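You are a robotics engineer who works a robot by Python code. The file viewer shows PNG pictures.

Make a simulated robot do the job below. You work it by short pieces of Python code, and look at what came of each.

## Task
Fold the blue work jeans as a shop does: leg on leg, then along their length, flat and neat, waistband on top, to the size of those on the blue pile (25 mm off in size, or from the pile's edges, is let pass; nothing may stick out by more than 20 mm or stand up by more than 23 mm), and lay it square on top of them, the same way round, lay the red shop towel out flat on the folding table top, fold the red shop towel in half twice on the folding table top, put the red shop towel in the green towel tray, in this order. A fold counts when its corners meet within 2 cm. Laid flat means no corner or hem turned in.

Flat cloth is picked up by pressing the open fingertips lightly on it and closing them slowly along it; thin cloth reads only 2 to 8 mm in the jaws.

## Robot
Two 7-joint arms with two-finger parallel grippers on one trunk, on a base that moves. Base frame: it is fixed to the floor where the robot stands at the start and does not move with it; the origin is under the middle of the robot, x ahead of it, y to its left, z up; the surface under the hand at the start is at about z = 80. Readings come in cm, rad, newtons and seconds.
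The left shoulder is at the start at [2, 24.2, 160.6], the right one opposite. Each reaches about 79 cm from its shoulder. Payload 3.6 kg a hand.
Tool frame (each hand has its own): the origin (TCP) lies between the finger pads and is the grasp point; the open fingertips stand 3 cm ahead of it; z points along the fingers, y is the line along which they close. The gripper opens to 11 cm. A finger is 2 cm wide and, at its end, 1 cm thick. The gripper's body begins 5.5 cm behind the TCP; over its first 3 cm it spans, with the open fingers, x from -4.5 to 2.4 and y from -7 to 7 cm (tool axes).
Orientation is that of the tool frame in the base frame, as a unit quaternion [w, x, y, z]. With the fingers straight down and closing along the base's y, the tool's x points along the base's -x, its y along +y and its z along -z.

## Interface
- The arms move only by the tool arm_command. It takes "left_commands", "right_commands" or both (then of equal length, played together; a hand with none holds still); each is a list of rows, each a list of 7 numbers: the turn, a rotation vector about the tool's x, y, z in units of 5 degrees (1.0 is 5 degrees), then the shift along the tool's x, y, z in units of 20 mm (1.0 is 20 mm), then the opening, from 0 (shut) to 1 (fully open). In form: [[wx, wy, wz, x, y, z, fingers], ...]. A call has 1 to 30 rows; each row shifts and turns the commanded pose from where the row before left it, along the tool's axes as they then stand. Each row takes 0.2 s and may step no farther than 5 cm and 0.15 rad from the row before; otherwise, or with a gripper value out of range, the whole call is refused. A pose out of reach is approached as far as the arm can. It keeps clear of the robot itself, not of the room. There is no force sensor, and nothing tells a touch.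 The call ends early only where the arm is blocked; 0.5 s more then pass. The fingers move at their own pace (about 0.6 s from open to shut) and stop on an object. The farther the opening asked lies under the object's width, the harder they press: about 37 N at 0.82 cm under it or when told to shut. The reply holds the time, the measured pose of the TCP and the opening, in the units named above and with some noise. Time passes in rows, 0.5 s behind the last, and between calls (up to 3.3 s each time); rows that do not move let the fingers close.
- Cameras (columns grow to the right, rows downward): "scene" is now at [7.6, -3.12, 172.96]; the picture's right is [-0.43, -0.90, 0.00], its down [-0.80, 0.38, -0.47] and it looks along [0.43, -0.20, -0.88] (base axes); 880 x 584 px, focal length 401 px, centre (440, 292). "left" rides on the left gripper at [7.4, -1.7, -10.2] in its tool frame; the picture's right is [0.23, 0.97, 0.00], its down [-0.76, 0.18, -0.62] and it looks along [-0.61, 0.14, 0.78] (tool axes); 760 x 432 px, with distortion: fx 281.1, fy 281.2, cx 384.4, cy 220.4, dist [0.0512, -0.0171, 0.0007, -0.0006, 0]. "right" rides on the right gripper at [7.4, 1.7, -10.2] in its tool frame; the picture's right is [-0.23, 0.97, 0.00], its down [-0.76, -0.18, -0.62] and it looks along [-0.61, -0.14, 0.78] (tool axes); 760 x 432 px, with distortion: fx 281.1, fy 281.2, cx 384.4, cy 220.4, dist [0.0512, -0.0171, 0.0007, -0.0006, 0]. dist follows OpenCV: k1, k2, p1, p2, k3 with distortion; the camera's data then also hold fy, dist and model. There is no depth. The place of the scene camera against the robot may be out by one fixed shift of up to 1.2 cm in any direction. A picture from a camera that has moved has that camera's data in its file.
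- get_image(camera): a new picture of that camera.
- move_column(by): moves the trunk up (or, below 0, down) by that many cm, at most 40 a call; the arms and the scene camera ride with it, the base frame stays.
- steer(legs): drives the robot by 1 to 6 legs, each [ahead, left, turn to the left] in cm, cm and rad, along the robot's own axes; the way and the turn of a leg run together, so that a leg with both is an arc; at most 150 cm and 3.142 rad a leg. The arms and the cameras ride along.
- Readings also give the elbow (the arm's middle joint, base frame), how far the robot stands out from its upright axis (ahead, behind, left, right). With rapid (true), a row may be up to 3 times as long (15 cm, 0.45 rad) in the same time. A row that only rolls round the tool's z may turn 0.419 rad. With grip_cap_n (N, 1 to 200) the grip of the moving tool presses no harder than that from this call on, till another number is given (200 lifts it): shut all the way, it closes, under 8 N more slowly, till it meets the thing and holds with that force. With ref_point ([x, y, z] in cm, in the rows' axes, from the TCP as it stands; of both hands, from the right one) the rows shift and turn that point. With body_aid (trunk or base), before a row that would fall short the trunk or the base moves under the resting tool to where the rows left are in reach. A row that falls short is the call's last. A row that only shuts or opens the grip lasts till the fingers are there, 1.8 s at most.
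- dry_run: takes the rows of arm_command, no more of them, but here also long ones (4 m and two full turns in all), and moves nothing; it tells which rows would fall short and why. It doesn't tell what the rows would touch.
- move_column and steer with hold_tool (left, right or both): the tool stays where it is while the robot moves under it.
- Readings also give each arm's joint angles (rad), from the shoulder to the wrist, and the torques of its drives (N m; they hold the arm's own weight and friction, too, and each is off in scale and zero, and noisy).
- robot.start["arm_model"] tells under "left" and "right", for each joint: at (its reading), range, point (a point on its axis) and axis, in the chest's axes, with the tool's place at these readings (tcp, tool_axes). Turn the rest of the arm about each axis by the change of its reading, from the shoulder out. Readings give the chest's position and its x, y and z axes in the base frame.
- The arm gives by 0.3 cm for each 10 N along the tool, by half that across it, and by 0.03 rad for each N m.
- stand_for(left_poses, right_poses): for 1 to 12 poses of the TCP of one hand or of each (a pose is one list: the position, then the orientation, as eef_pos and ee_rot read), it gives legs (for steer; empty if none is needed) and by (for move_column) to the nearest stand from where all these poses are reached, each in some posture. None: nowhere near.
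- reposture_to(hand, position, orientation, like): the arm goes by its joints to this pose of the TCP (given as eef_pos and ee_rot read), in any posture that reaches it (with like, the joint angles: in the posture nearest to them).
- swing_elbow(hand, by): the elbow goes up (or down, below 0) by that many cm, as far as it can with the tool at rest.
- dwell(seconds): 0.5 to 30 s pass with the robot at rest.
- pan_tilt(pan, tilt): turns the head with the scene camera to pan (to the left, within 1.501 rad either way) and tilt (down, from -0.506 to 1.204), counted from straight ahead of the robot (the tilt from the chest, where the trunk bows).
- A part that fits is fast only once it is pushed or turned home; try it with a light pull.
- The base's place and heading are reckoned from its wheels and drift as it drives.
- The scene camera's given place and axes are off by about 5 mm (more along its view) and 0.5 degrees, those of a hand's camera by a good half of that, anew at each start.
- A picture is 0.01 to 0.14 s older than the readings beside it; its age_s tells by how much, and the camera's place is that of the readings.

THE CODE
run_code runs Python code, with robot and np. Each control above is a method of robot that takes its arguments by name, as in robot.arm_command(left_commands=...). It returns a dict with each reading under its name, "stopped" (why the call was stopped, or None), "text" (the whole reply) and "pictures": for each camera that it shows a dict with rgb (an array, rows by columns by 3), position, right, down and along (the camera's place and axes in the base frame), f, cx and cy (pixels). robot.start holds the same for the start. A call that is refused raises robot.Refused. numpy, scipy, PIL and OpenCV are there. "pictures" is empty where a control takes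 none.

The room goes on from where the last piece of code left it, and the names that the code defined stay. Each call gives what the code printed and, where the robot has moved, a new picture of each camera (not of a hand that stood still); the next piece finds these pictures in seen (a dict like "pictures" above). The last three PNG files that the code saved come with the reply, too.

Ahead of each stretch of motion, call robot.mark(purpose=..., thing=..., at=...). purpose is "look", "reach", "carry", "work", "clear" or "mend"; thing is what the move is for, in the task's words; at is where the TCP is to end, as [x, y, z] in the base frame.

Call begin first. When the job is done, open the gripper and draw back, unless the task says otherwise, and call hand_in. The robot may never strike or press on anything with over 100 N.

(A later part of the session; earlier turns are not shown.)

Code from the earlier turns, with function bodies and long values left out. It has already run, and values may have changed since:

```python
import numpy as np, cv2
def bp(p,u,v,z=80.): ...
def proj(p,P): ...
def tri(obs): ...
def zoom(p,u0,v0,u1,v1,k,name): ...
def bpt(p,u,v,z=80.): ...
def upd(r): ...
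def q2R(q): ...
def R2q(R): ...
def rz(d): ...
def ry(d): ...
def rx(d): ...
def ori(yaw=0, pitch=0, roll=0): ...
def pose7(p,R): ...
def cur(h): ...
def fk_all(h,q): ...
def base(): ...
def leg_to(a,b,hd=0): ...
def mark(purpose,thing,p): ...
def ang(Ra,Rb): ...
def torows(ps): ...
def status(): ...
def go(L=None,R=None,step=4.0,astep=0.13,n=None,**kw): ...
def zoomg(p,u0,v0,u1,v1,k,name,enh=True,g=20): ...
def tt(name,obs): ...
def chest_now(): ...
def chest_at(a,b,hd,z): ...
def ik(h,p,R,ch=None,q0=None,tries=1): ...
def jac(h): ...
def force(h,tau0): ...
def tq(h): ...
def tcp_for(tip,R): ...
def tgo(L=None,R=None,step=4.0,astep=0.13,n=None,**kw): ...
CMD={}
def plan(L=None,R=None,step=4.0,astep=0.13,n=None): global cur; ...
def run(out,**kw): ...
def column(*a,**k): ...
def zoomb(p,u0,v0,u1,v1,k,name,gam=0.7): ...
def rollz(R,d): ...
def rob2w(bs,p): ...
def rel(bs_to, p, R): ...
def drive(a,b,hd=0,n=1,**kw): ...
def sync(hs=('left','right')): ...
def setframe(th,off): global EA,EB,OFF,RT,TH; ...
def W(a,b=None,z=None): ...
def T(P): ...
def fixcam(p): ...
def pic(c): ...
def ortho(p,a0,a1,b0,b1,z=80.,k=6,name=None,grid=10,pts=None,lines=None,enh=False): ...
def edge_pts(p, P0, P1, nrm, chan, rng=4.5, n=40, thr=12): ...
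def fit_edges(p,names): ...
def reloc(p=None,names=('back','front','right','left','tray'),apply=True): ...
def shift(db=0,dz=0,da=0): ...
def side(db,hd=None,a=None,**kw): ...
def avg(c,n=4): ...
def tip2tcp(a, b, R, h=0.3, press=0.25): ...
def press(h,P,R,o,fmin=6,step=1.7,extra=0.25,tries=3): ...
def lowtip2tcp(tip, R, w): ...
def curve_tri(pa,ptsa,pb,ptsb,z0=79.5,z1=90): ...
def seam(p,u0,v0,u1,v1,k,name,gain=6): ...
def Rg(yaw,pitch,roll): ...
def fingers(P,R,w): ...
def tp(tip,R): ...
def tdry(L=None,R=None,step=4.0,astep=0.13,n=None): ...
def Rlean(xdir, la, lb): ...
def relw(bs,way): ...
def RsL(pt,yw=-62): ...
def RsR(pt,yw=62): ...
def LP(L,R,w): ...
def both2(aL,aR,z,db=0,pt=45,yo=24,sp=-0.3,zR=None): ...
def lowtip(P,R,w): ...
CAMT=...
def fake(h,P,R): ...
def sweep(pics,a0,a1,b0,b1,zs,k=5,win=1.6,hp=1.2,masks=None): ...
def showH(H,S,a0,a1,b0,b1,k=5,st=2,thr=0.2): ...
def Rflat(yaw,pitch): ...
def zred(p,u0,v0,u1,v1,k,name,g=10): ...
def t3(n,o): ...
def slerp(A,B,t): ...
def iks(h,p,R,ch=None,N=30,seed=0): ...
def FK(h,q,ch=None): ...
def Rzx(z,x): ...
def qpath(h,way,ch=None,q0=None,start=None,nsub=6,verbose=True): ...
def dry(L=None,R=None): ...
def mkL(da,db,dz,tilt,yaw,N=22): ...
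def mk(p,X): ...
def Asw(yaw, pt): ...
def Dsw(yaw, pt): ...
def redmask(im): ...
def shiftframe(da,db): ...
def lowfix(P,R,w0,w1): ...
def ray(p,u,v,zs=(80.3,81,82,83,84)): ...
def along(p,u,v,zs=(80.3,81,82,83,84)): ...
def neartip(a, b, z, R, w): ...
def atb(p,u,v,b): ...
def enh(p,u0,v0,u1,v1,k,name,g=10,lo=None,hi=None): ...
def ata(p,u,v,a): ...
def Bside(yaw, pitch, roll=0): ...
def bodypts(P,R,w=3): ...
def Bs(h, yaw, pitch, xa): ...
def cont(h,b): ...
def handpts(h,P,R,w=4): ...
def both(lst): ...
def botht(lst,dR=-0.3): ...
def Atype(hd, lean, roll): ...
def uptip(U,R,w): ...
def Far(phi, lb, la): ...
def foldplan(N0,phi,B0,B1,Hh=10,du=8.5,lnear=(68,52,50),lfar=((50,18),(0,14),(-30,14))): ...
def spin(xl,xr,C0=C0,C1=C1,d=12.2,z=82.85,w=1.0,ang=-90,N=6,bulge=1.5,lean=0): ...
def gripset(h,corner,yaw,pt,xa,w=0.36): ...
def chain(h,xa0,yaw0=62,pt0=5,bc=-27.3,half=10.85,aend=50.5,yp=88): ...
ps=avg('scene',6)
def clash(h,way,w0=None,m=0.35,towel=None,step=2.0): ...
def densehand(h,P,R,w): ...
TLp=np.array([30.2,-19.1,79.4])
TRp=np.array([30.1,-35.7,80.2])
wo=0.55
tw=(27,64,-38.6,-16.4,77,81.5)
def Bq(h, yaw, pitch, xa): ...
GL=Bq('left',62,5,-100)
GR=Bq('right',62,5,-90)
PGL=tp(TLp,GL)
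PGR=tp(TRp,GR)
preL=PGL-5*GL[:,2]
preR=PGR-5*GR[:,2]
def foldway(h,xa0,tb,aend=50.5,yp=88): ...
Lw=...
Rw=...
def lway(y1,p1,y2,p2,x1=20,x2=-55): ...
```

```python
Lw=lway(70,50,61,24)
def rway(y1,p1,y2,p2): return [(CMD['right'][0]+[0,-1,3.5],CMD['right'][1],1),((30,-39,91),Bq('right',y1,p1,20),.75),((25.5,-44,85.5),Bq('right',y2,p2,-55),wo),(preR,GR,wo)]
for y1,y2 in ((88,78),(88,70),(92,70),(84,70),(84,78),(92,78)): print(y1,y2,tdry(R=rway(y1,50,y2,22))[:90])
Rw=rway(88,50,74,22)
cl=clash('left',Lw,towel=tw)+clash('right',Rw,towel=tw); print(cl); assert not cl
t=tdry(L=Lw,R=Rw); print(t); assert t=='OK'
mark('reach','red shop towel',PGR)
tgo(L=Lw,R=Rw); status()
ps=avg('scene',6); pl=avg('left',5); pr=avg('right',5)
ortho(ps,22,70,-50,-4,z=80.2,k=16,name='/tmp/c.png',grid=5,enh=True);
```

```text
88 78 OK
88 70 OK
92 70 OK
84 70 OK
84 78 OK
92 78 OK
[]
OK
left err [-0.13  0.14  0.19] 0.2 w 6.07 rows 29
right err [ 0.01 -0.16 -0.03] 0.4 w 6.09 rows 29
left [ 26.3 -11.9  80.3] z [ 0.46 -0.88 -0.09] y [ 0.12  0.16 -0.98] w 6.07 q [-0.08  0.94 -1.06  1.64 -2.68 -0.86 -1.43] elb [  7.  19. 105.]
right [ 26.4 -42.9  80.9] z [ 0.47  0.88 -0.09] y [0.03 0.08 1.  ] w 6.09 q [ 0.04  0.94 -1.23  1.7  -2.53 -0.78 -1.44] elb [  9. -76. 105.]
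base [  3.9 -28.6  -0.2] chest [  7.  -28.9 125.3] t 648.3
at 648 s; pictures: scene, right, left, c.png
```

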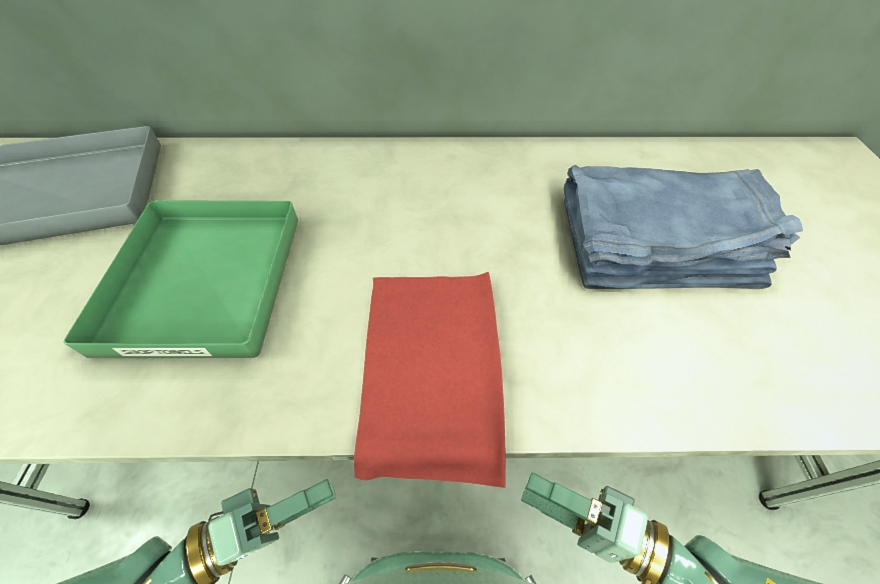

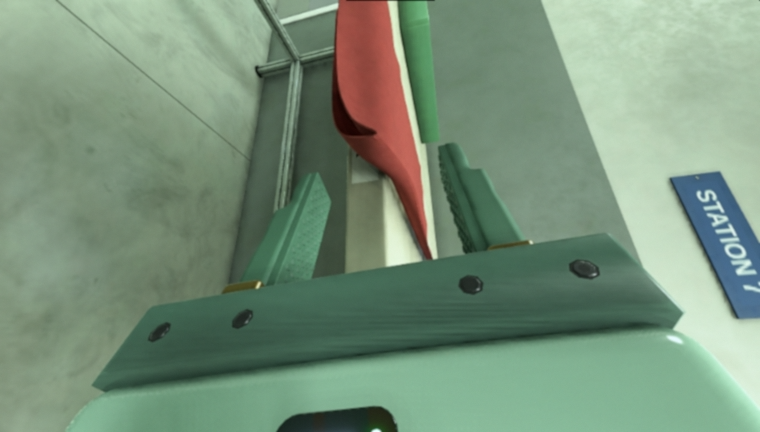

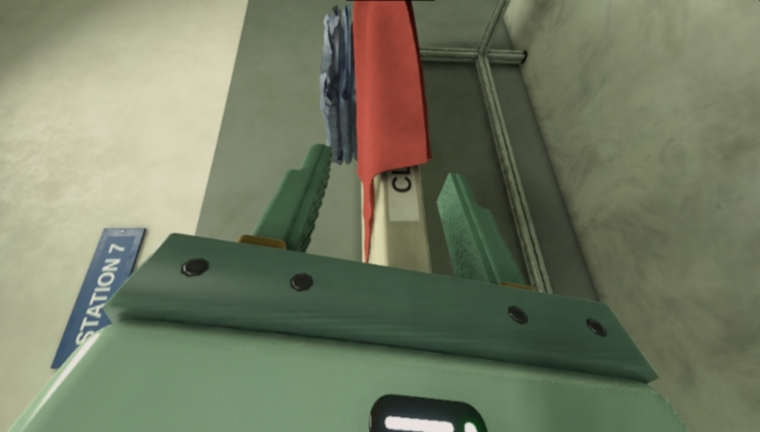

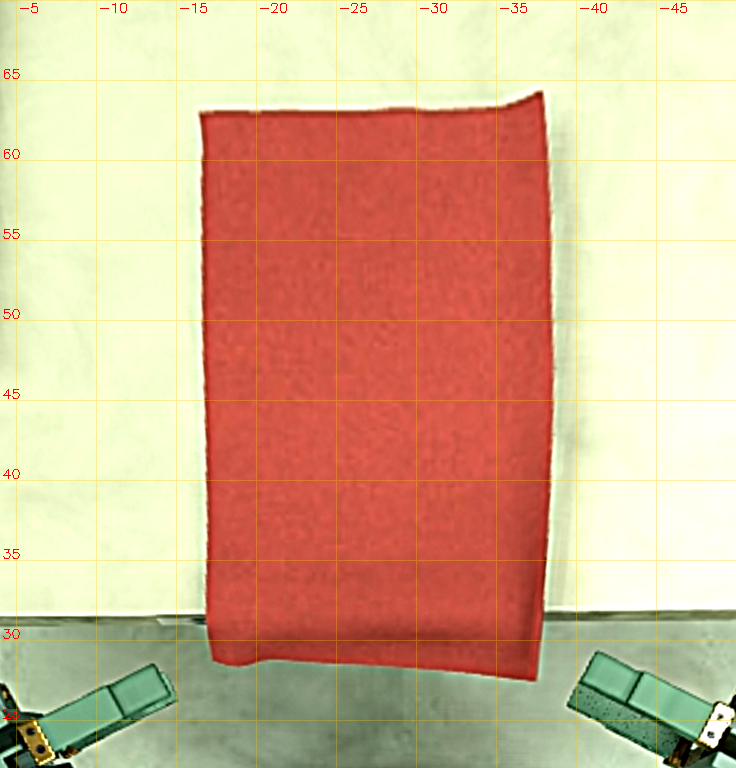

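```python
enh(pl,330,60,480,280,5,'/tmp/a.png',g=10); enh(pr,300,60,450,280,5,'/tmp/b.png',g=10)
zred(ps,335,440,395,500,12,'/tmp/c.png')
CL=tt('CL',[(ps,355.3,476.5),(pl,431,159)]); CR=tt('CR',[(ps,504.7,487),(pr,376,133)])
for P in ((31.6,-14,80),(31.6,-14,77.3),(31.6,-16.5,80),(31.6,-16.5,77.3)): print(P,proj(pl,W(np.array(P))).round(1))
for P in ((31.6,-40,80),(31.6,-40,77.3),(31.6,-38,80),(31.6,-38,77.3)): print(P,proj(pr,W(np.array(P))).round(1))
```

```text
CL [ 29.4 -16.8  76.8] [(0.1, 0.1), (-0.1, 0.4)]
CR [ 27.4 -37.5  80.4] [(0.0, -0.0), (-0.0, -0.0)]
(31.6, -14, 80) [379.3 213.9]
(31.6, -14, 77.3) [419.8 213.5]
(31.6, -16.5, 80) [377.8 181. ]
(31.6, -16.5, 77.3) [416.3 181.1]
(31.6, -40, 80) [388.  205.8]
(31.6, -40, 77.3) [349.6 211. ]
(31.6, -38, 80) [387.  179.8]
(31.6, -38, 77.3) [350.1 185.5]
at 648 s; pictures: a.png, b.png, c.png
```

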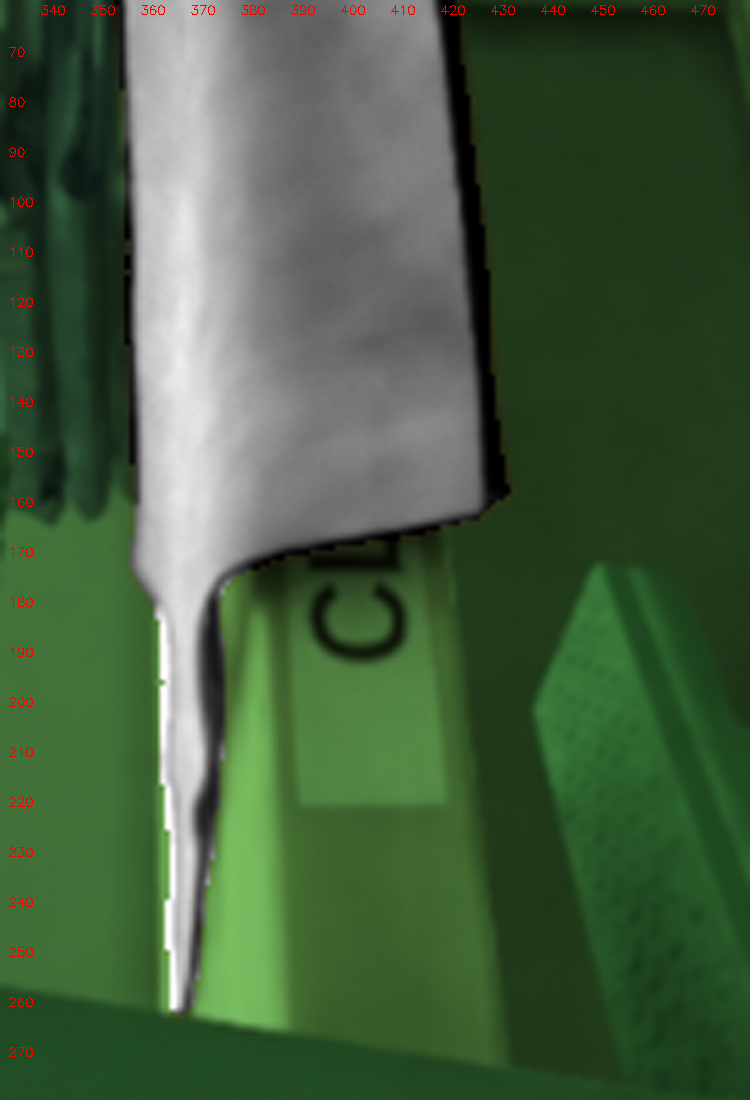

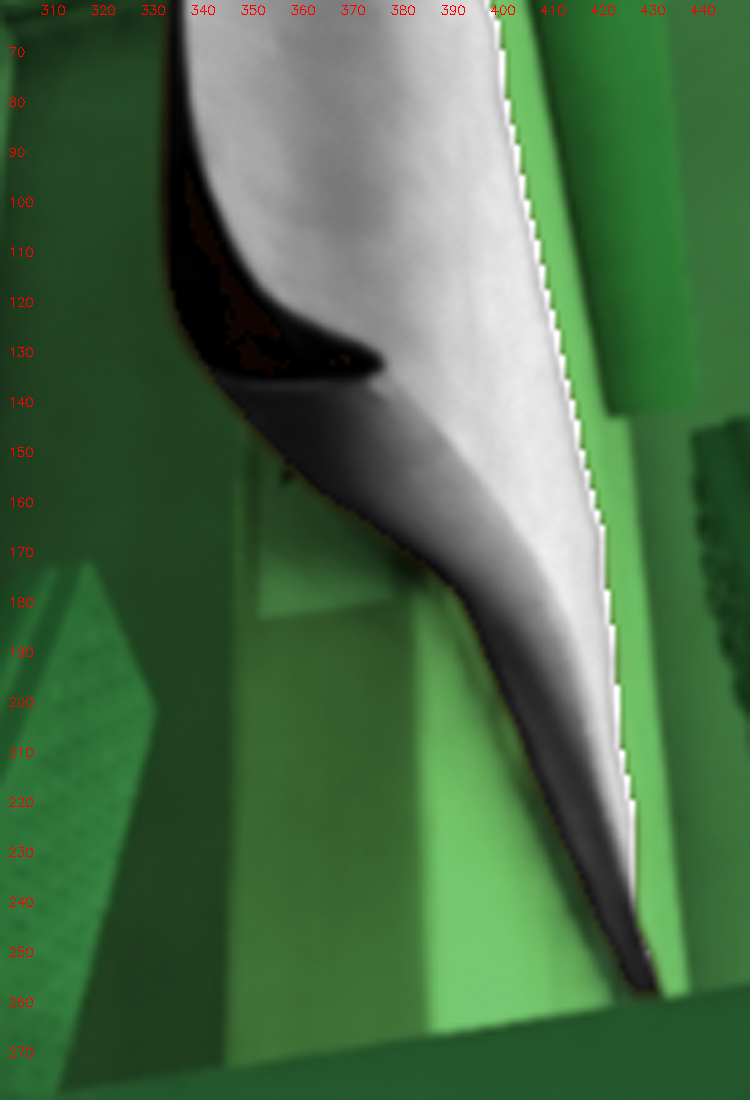

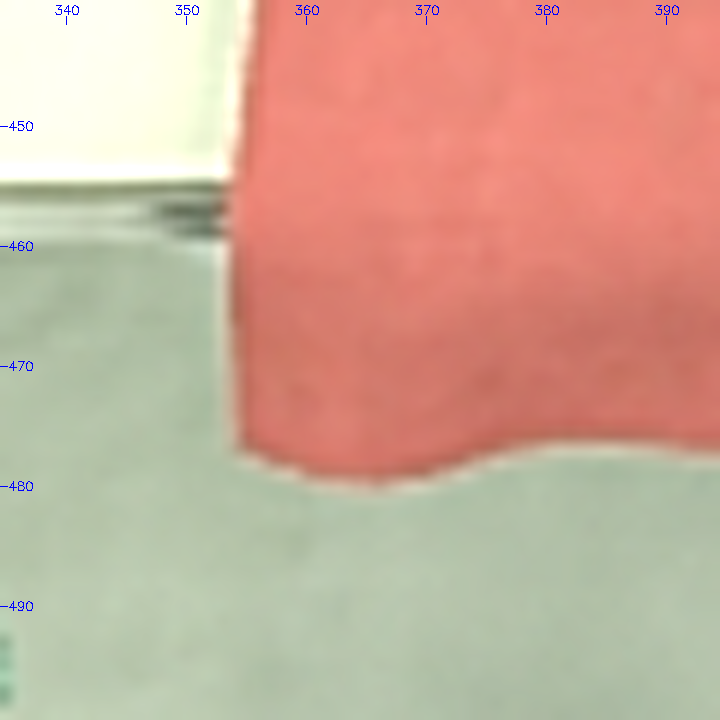

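```python
wo=6.07/11
Lw=[(tp(t,GL),GL,wo) for t in ((28.2,-15.3,78.9),(30.1,-19.5,78.7),(29.8,-19.5,79.6),(28.6,-19.5,80.9))]
TR=np.array([29.6,-35.5,80.2]); r0=CMD['right'][0]
Rw=[(r0+(tp(TR,GR)-r0)*f,GR,wo) for f in (.2,.6,.8,1)]
cl=clash('left',Lw,m=.3,step=.4)+clash('right',Rw,m=.3,step=.4); print(cl)
print(tdry(L=Lw,R=Rw,n=[1,3,1,2]))
if not cl:
    mark('reach','red shop towel',Rw[-1][0])
    tgo(L=Lw,R=Rw,n=[1,3,1,2]); status()
    ps=avg('scene',4); pl=avg('left',4); pr=avg('right',4)
    zred(pl,280,40,500,280,4,'/tmp/a.png',g=20); zred(pr,270,40,490,280,4,'/tmp/b.png',g=20); zred(ps,310,430,560,530,4,'/tmp/c.png',g=20)
```

```text
[]
OK
left err [-0.06  0.13 -0.02] 0.3 w 6.07 rows 7
right err [ 0.02  0.05 -0.03] 0.2 w 6.09 rows 7
left [ 27.1 -16.7  81.1] z [ 0.46 -0.88 -0.09] y [ 0.11  0.16 -0.98] w 6.07 q [ 0.06  0.9  -1.23  1.72 -2.52 -0.72 -1.66] elb [  9.  18. 103.]
right [ 28.2 -38.1  80.4] z [ 0.47  0.88 -0.09] y [0.04 0.08 1.  ] w 6.09 q [ 0.14  0.82 -1.3   1.68 -2.47 -0.68 -1.55] elb [ 11. -74. 102.]
base [  3.9 -28.6  -0.2] chest [  7.  -28.8 125.3] t 650.1
at 650 s; pictures: scene, right, left, a.png, b.png, c.png
```

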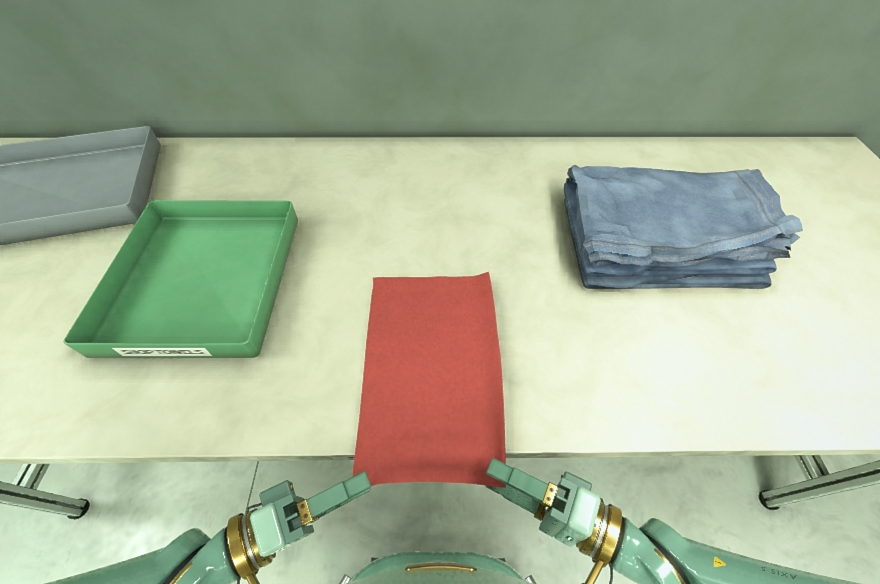

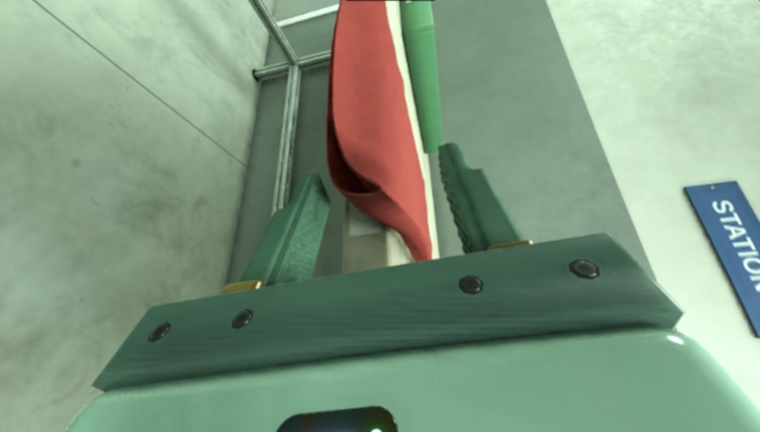

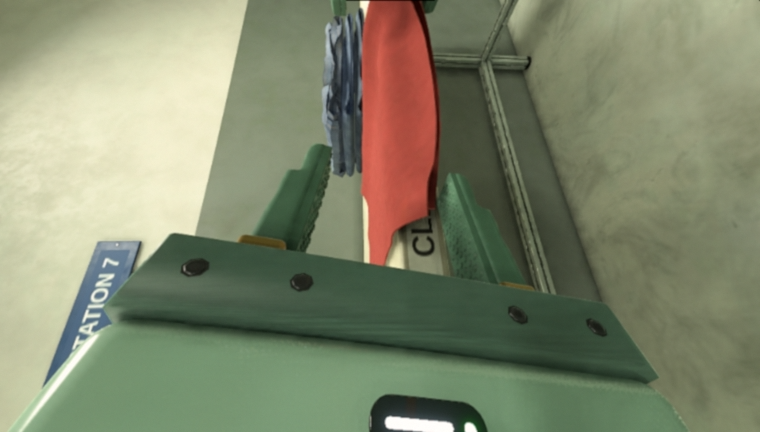

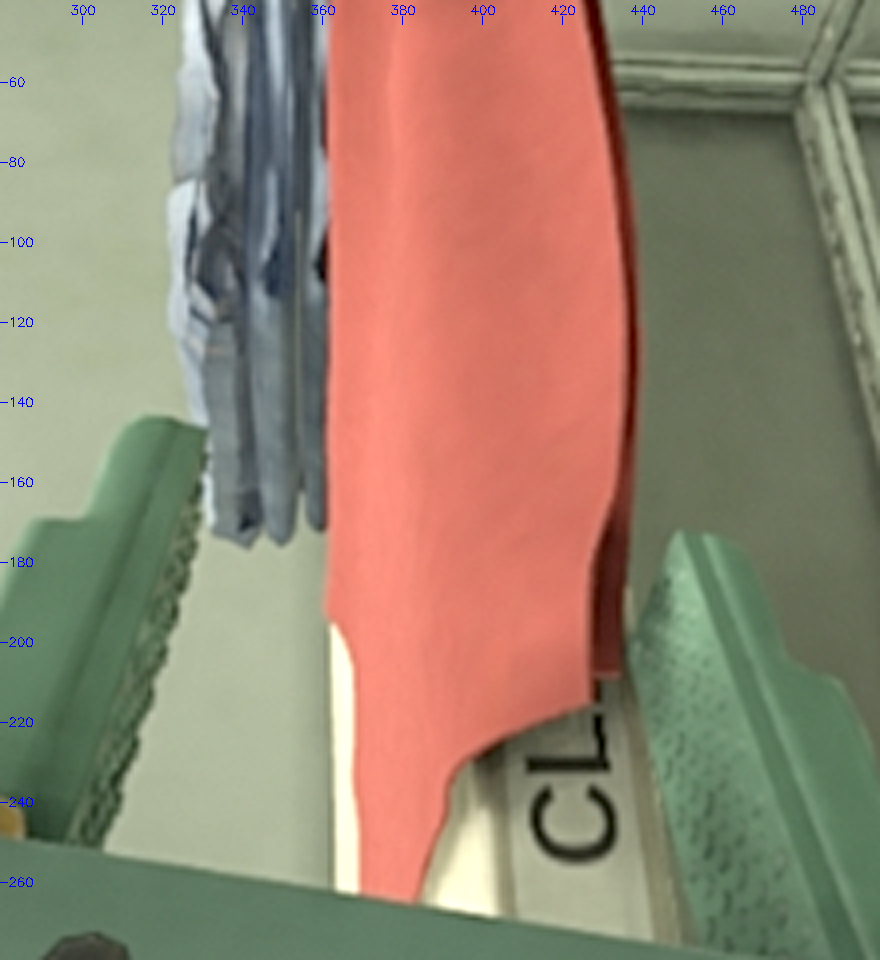

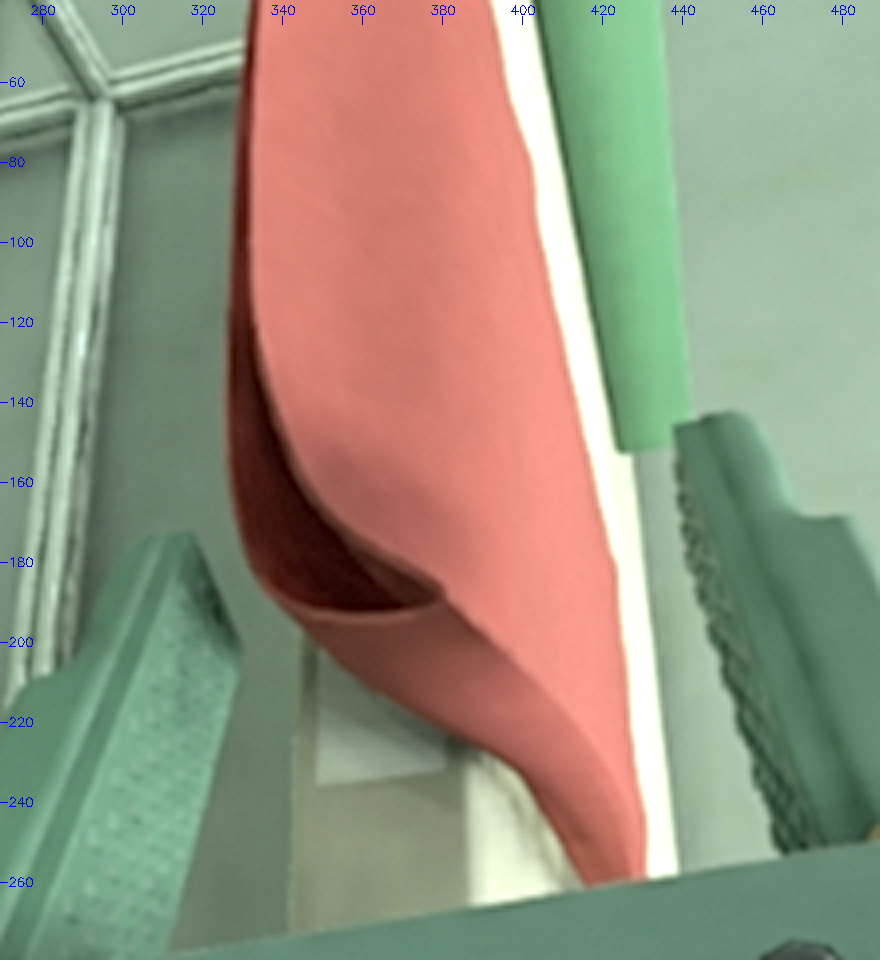

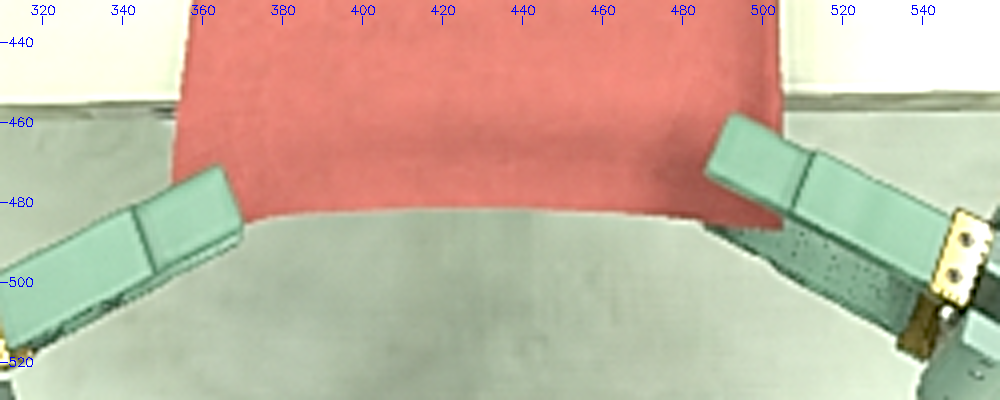

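```python
PL1=tp((29.6,-19.4,80.8),GL); PR1=tp((29.8,-35.5,80.3),GR)
mark('reach','red shop towel',PR1)
tgo(L=[(PL1,GL,0.15),(PL1,GL,0),(PL1,GL,0)],R=[(PR1,GR,0.15),(PR1,GR,0),(PR1,GR,0)],n=[3,2,1]); status()
ps=avg('scene',4); pl=avg('left',4); pr=avg('right',4)
zred(pl,280,40,500,280,4,'/tmp/a.png',g=20); zred(pr,270,40,490,280,4,'/tmp/b.png',g=20); zred(ps,310,430,560,530,4,'/tmp/c.png',g=20)
```

```text
left err [-0.05  0.01 -0.04] 0.3 w 0.31 rows 6
right err [-0.04 -0.15 -0.1 ] 0.2 w 0.27 rows 6
left [ 28.1 -16.8  81. ] z [ 0.46 -0.88 -0.09] y [ 0.11  0.16 -0.98] w 0.31 q [ 0.09  0.9  -1.24  1.71 -2.53 -0.72 -1.63] elb [ 10.  18. 103.]
right [ 28.4 -38.3  80.5] z [ 0.47  0.88 -0.09] y [0.04 0.08 1.  ] w 0.27 q [ 0.14  0.83 -1.3   1.69 -2.47 -0.67 -1.55] elb [ 11. -74. 102.]
base [  3.9 -28.6  -0.2] chest [  7.  -28.9 125.3] t 656.6
at 657 s; pictures: scene, right, left, a.png, b.png, c.png
```

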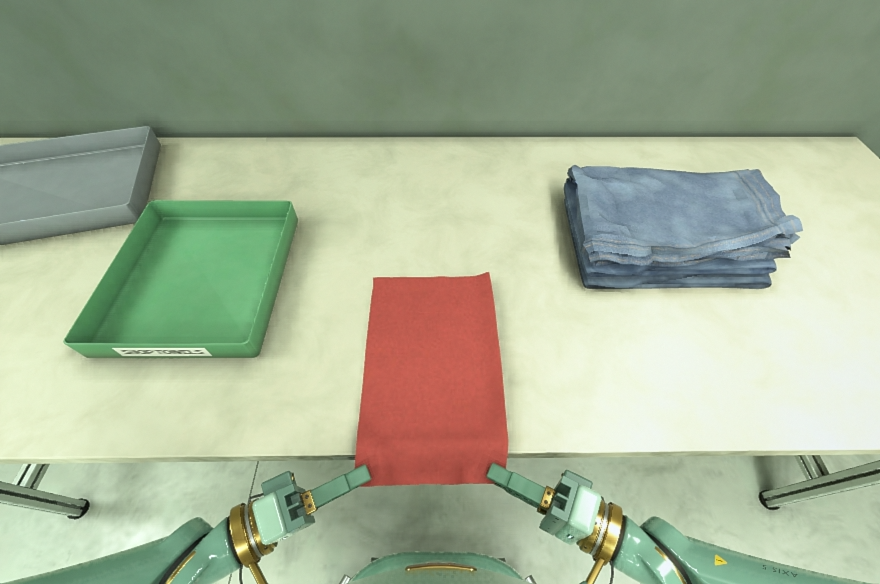

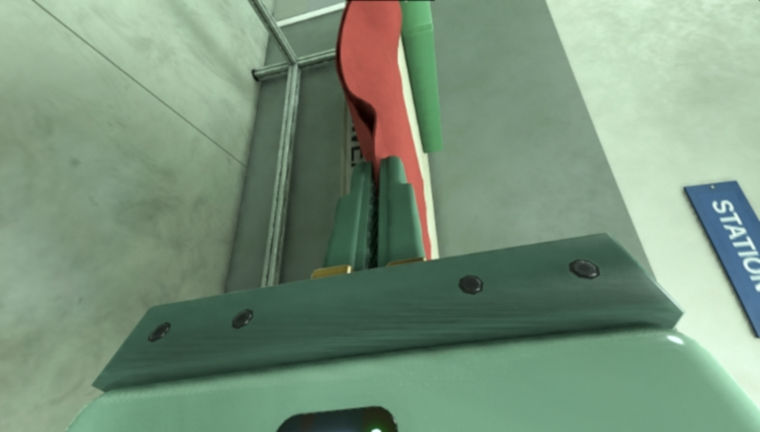

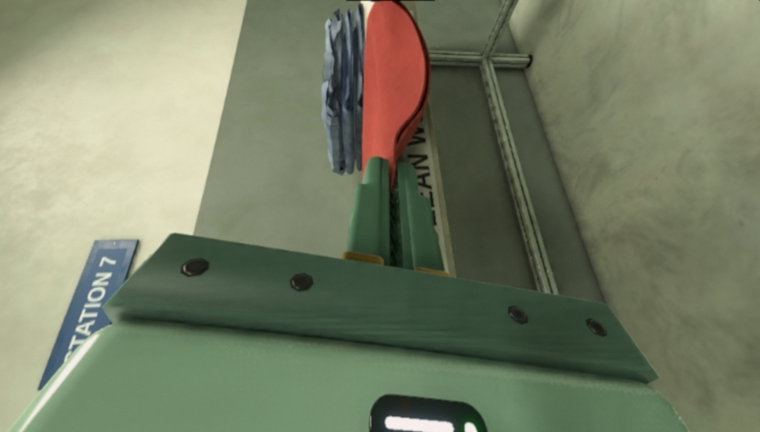

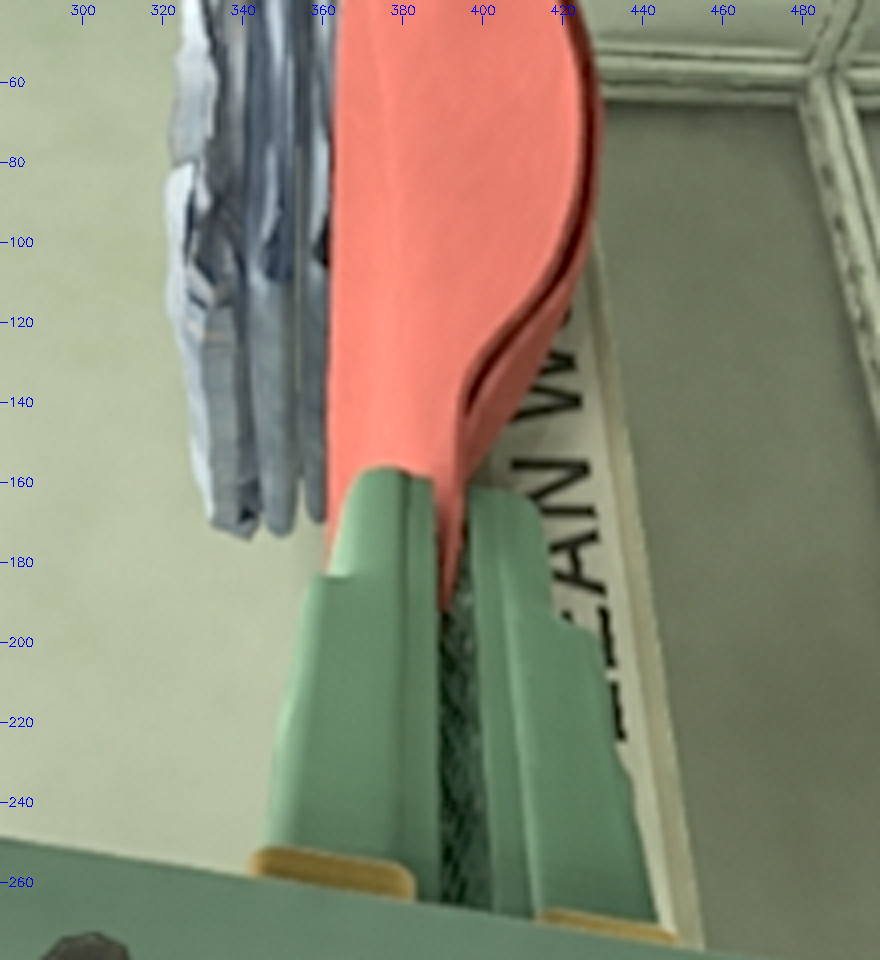

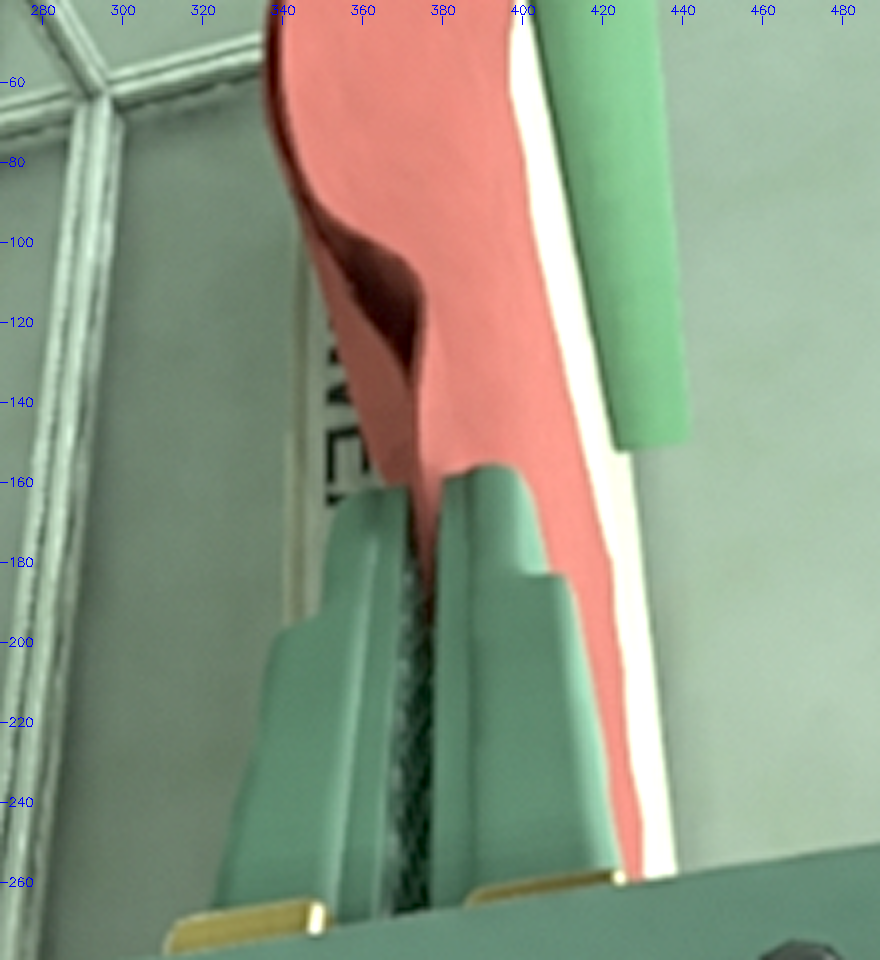

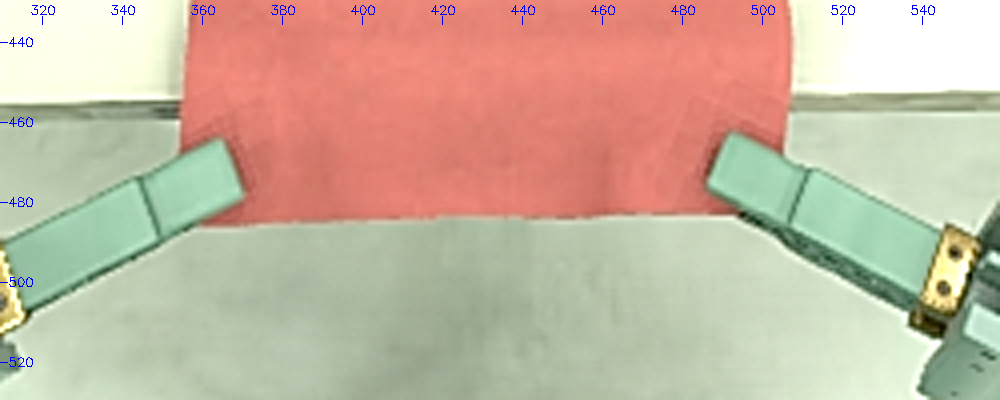

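```python
cL=bpt(ps,355,486.5,80.9); cR=bpt(ps,505,483,80.4); print(cL,cR)
TL0=CMD['left'][0]+3*GL[:,2]; TR0=CMD['right'][0]+3*GR[:,2]; print(TL0,TR0)
print(ry(90)@[1,0,0],rx(90)@[0,1,0])
def Rf(h,th,tilt=0,tw=0):
    # cloth turned by th about b; tilt raises the outer side; tw turns the fingers forward
    s=1 if h=='left' else -1; G=GL if h=='left' else GR
    off=10*min(1,th/120) if h=='left' else 0
    return rz(s*tw)@rx(s*tilt)@ry(th+off)@G
def fw(h,lst,tb=None):
    tb=tb if tb is not None else (TL0[1] if h=='left' else TR0[1])
    return [(tp((a,tb,z),Rf(h,th,ti,tw)),Rf(h,th,ti,tw),0) for a,z,th,ti,tw in lst]
UP=[(29.3,84,25,0,0),(28.8,89,55,0,0),(28.6,95,80,0,0)]
DN=[(34,93.8,105,5,0),(38,91.7,125,15,3),(43.5,86.8,150,28,7),(47.7,83.3,167,36,10),(50.1,82.1,175,38,12)]
for h in ('left','right'):
    w=fw(h,UP+DN); z=w[-1][1][:,2]; print(h,z.round(2),w[-1][1][:,0].round(2),np.degrees(np.arctan2(abs(z[1]),z[0])).round(),np.degrees(np.arcsin(-z[2])).round(),densehand(h,*w[-1][:2],.3).min(0).round(1),densehand(h,*w[-1][:2],.3).max(0).round(1),clash(h,w,m=.3,step=1))
print(tdry(L=fw('left',UP+DN),R=fw('right',UP+DN),step=2.5))
print(tdry(L=fw('left',UP),R=fw('right',UP),step=2.5))
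qpath('left',fw('left',UP+DN));
```

```text
[ 27.4 -17.7  80.9] [ 27.9 -37.5  80.4]
[ 29.6 -19.4  80.8] [ 29.8 -35.5  80.3]
[ 0.  0. -1.] [0. 0. 1.]
left [-0.29 -0.85 -0.44] [ 0.95 -0.22 -0.2 ] 109.0 26.0 [ 48.1 -20.2  79.2] [65.2 -1.5 96. ] [('table', [50.2, -16.9, 83.8], [54.3, -8.7, 80.2]), ('table', [51.0, -16.8, 83.4], [54.9, -7.6, 80.1])]
right [-0.31  0.8  -0.51] [ 0.95  0.23 -0.23] 111.0 30.0 [ 48.3 -53.2  80. ] [ 65.6 -34.6  96.8] [('table', [51.0, -37.9, 83.6], [54.5, -45.6, 80.0])]
left hand would fall short: row 14, 15, 16, 17 (row 14: joint 3, 5 at its end (1 is at the shoulder); short by 1.6 cm and 0.122 rad; another posture of the arm reaches the last pose; with body_aid the robot looks for a place from which the rows are in reach)
OK
[ 28. -17.  85.] 0.0 [ 0.22  1.07 -1.32  2.01 -2.44 -0.31 -1.42]
[ 28. -17.  90.] 0.0 [ 0.99  1.18 -1.96  2.25 -2.31 -0.07 -0.9 ]
[ 29. -17.  96.] 0.47 [ 1.72  1.05 -2.54  2.33 -2.83 -0.22  0.4 ]
[ 35. -17.  95.] 0.6 [ 1.78  0.79 -2.54  1.97 -2.83 -0.68  1.26]
[ 39. -17.  93.] 0.0 [ 1.76  0.64 -2.54  1.74 -2.8  -0.88  1.81]
[ 45. -17.  88.] 0.0 [ 1.6   0.46 -2.54  1.32 -2.62 -1.16  2.36]
[ 49. -17.  85.] 0.0 [ 1.43  0.34 -2.53  0.96 -2.46 -1.36  2.75]
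[ 51. -17.  83.] 0.0 [ 1.33  0.29 -2.49  0.73 -2.38 -1.48  2.95]
at 657 s; pictures: scene
```

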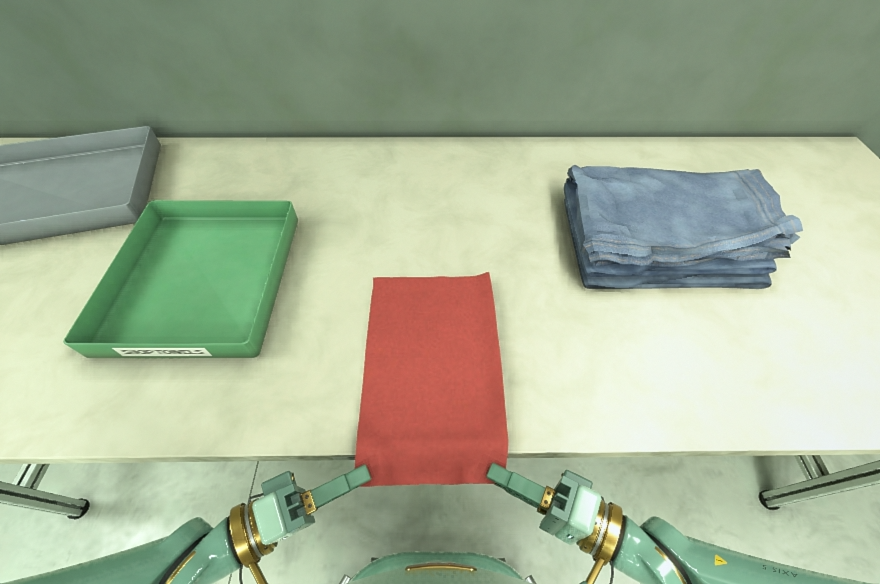

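```python
def fq(h,lst,tb=None):
    tb=tb if tb is not None else (TL0[1] if h=='left' else TR0[1])
    return [(tp((a,tb,z),Bq(h,y,p,x)),Bq(h,y,p,x),0) for a,z,y,p,x in lst]
def updn(ya,pa,ye,pe=43):
    UP=[(29.3,84,66,15,-72),(28.8,89,(66+ya)/2,(15+pa)/2+2,-42),(28.6,95,ya,pa,-10)]
    DN=[(34,93.8,ya+(ye-ya)*.3,pa+(pe-pa)*.6,22),(38,91.7,ya+(ye-ya)*.55,pe,45),(43.5,86.8,ya+(ye-ya)*.8,pe,72),(47.7,83.3,ye-1,pe,88),(50.1,82.1,ye,pe,94)]
    return UP,DN
for ya in (72,80,88):
  for pa in (30,38):
    UP,DN=updn(ya,pa,104)
    print(ya,pa,'L',tdry(L=fq('left',UP+DN),step=2.5)[28:90] or 'OK','| R',tdry(R=fq('right',UP+DN),step=2.5)[28:90] or 'OK')
UP,DN=updn(80,36,104)
for h in ('left','right'):
    w=fq(h,UP+DN); print(densehand(h,*w[-1][:2],.3).min(0).round(1),densehand(h,*w[-1][:2],.3).max(0).round(1),clash(h,w,m=.3,step=1)); qpath(h,w)
```

```text
72 30 L row 14 (row 14: joint 4 at its end (1 is at the shoulder); sho | R  row 13 (row 13: joint 4 at its end (1 is at the shoulder); sh
72 38 L row 13, 14 (row 13: joint 4 at its end (1 is at the shoulder); | R  row 12, 13 (row 12: joint 4 at its end (1 is at the shoulder)
80 30 L OK | R OK
80 38 L row 14 (row 14: joint 4 at its end (1 is at the shoulder); sho | R  row 13 (row 13: joint 4 at its end (1 is at the shoulder); sh
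88 30 L row 15, 16, 17, 20 (row 15: joint 3, 5 at its end (1 is at the | R OK
88 38 L OK | R OK
[ 47.  -20.4  81.2] [64.  -2.5 98.6] []
[ 28. -17.  85.] 0.0 [ 0.21  1.06 -1.33  1.99 -2.42 -0.37 -1.37]
[ 28. -17.  90.] 0.0 [ 0.26  1.19 -1.2   2.3  -2.24  0.16 -1.2 ]
[ 28. -17.  97.] 0.76 [ 0.75  1.28 -1.45  2.48 -2.18  0.46 -0.61]
[ 34. -17.  96.] 0.0 [ 0.95  1.15 -1.46  2.31 -1.88  0.67 -0.38]
[ 38. -17.  94.] 0.0 [ 1.01  1.03 -1.45  2.09 -1.71  0.82 -0.28]
[ 44. -17.  89.] 0.0 [ 1.01  0.84 -1.44  1.71 -1.51  0.96 -0.24]
[ 48. -17.  85.] 0.0 [ 1.02  0.67 -1.44  1.37 -1.43  1.11 -0.26]
[ 51. -17.  84.] 0.0 [ 1.04  0.58 -1.44  1.19 -1.4   1.19 -0.29]
[ 47.  -52.4  81.2] [ 64.  -34.5  98.6] []
[ 28. -38.  85.] 0.0 [ 0.19  0.98 -1.3   2.   -2.38 -0.27 -1.48]
[ 28. -38.  90.] 0.0 [ 0.08  1.04 -0.98  2.31 -2.33  0.36 -1.27]
[ 28. -38.  97.] 0.83 [ 0.1   0.98 -0.71  2.48 -2.3   0.92 -0.88]
[ 34. -38.  96.] 0.0 [ 0.28  0.82 -0.67  2.31 -2.24  1.25 -0.59]
[ 38. -38.  94.] 0.0 [ 0.42  0.71 -0.7   2.09 -2.2   1.42 -0.42]
[ 44. -38.  89.] 0.0 [ 0.53  0.56 -0.72  1.7  -2.16  1.51 -0.32]
[ 48. -38.  85.] 0.0 [ 0.64  0.44 -0.75  1.37 -2.14  1.58 -0.3 ]
[ 51. -38.  84.] 0.0 [ 0.71  0.37 -0.76  1.18 -2.13  1.6  -0.32]
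at 657 s; pictures: scene
```

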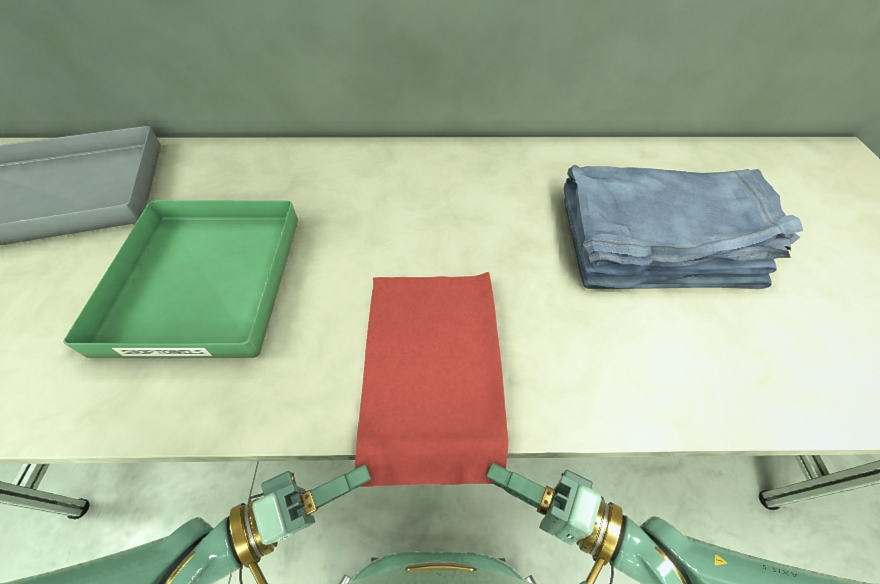

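```python
def updn(ya,pa,ye,pe=43):
    UP=[(29.3,84,66,15,-72),(28.8,89,(66+ya)/2-2,(15+pa)/2+4,-42),(28.6,94.4,ya,pa,-12)]
    DN=[(34.5,93.8,ya+(ye-ya)*.3,pa+(pe-pa)*.6,22),(38.5,91.7,ya+(ye-ya)*.55,pe,45),(44,86.8,ya+(ye-ya)*.8,pe,72),(48.2,83.3,ye-1,pe,88),(50.6,82.1,ye,pe,94)]
    return UP,DN
for ya,pa in ((80,32),(83,34),(86,34)):
    UP,DN=updn(ya,pa,104); print(ya,pa,tdry(L=fq('left',UP+DN),R=fq('right',UP+DN),step=2.5)[:120])
UP,DN=updn(83,34,104)
assert tdry(L=fq('left',UP+DN),R=fq('right',UP+DN),step=2.5)=='OK'
cl=clash('left',fq('left',UP),m=.3,step=.7)+clash('right',fq('right',UP),m=.3,step=.7); print(cl); assert not cl
mark('work','red shop towel',fq('right',DN)[-1][0])
tgo(L=fq('left',UP),R=fq('right',UP),step=2.5); status()
ps=avg('scene',6); pl=avg('left',3); pr=avg('right',3)
ortho(ps,22,62,-48,-6,z=80.3,k=20,name='/tmp/c.png',grid=5,enh=True);
```

```text
80 32 OK
83 34 OK
86 34 OK
[]
left err [-0.19  0.02  0.07] 0.2 w 0.31 rows 13
right err [-0.14 -0.01 -0.03] 0.3 w 0.27 rows 13
left [ 28.1 -16.9  96.2] z [ 0.1  -0.82 -0.56] y [-0.98  0.   -0.17] w 0.31 q [ 0.25  1.22 -0.92  2.47 -2.05  0.63 -0.97] elb [ 13.  24. 112.]
right [ 28.2 -38.   96. ] z [ 0.1   0.82 -0.56] y [0.99 0.   0.17] w 0.27 q [ 0.11  1.01 -0.74  2.47 -2.23  0.87 -0.98] elb [ 11. -79. 107.]
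base [  3.9 -28.6  -0.2] chest [  7.  -28.9 125.3] t 659.7
at 660 s; pictures: scene, right, left, c.png
```

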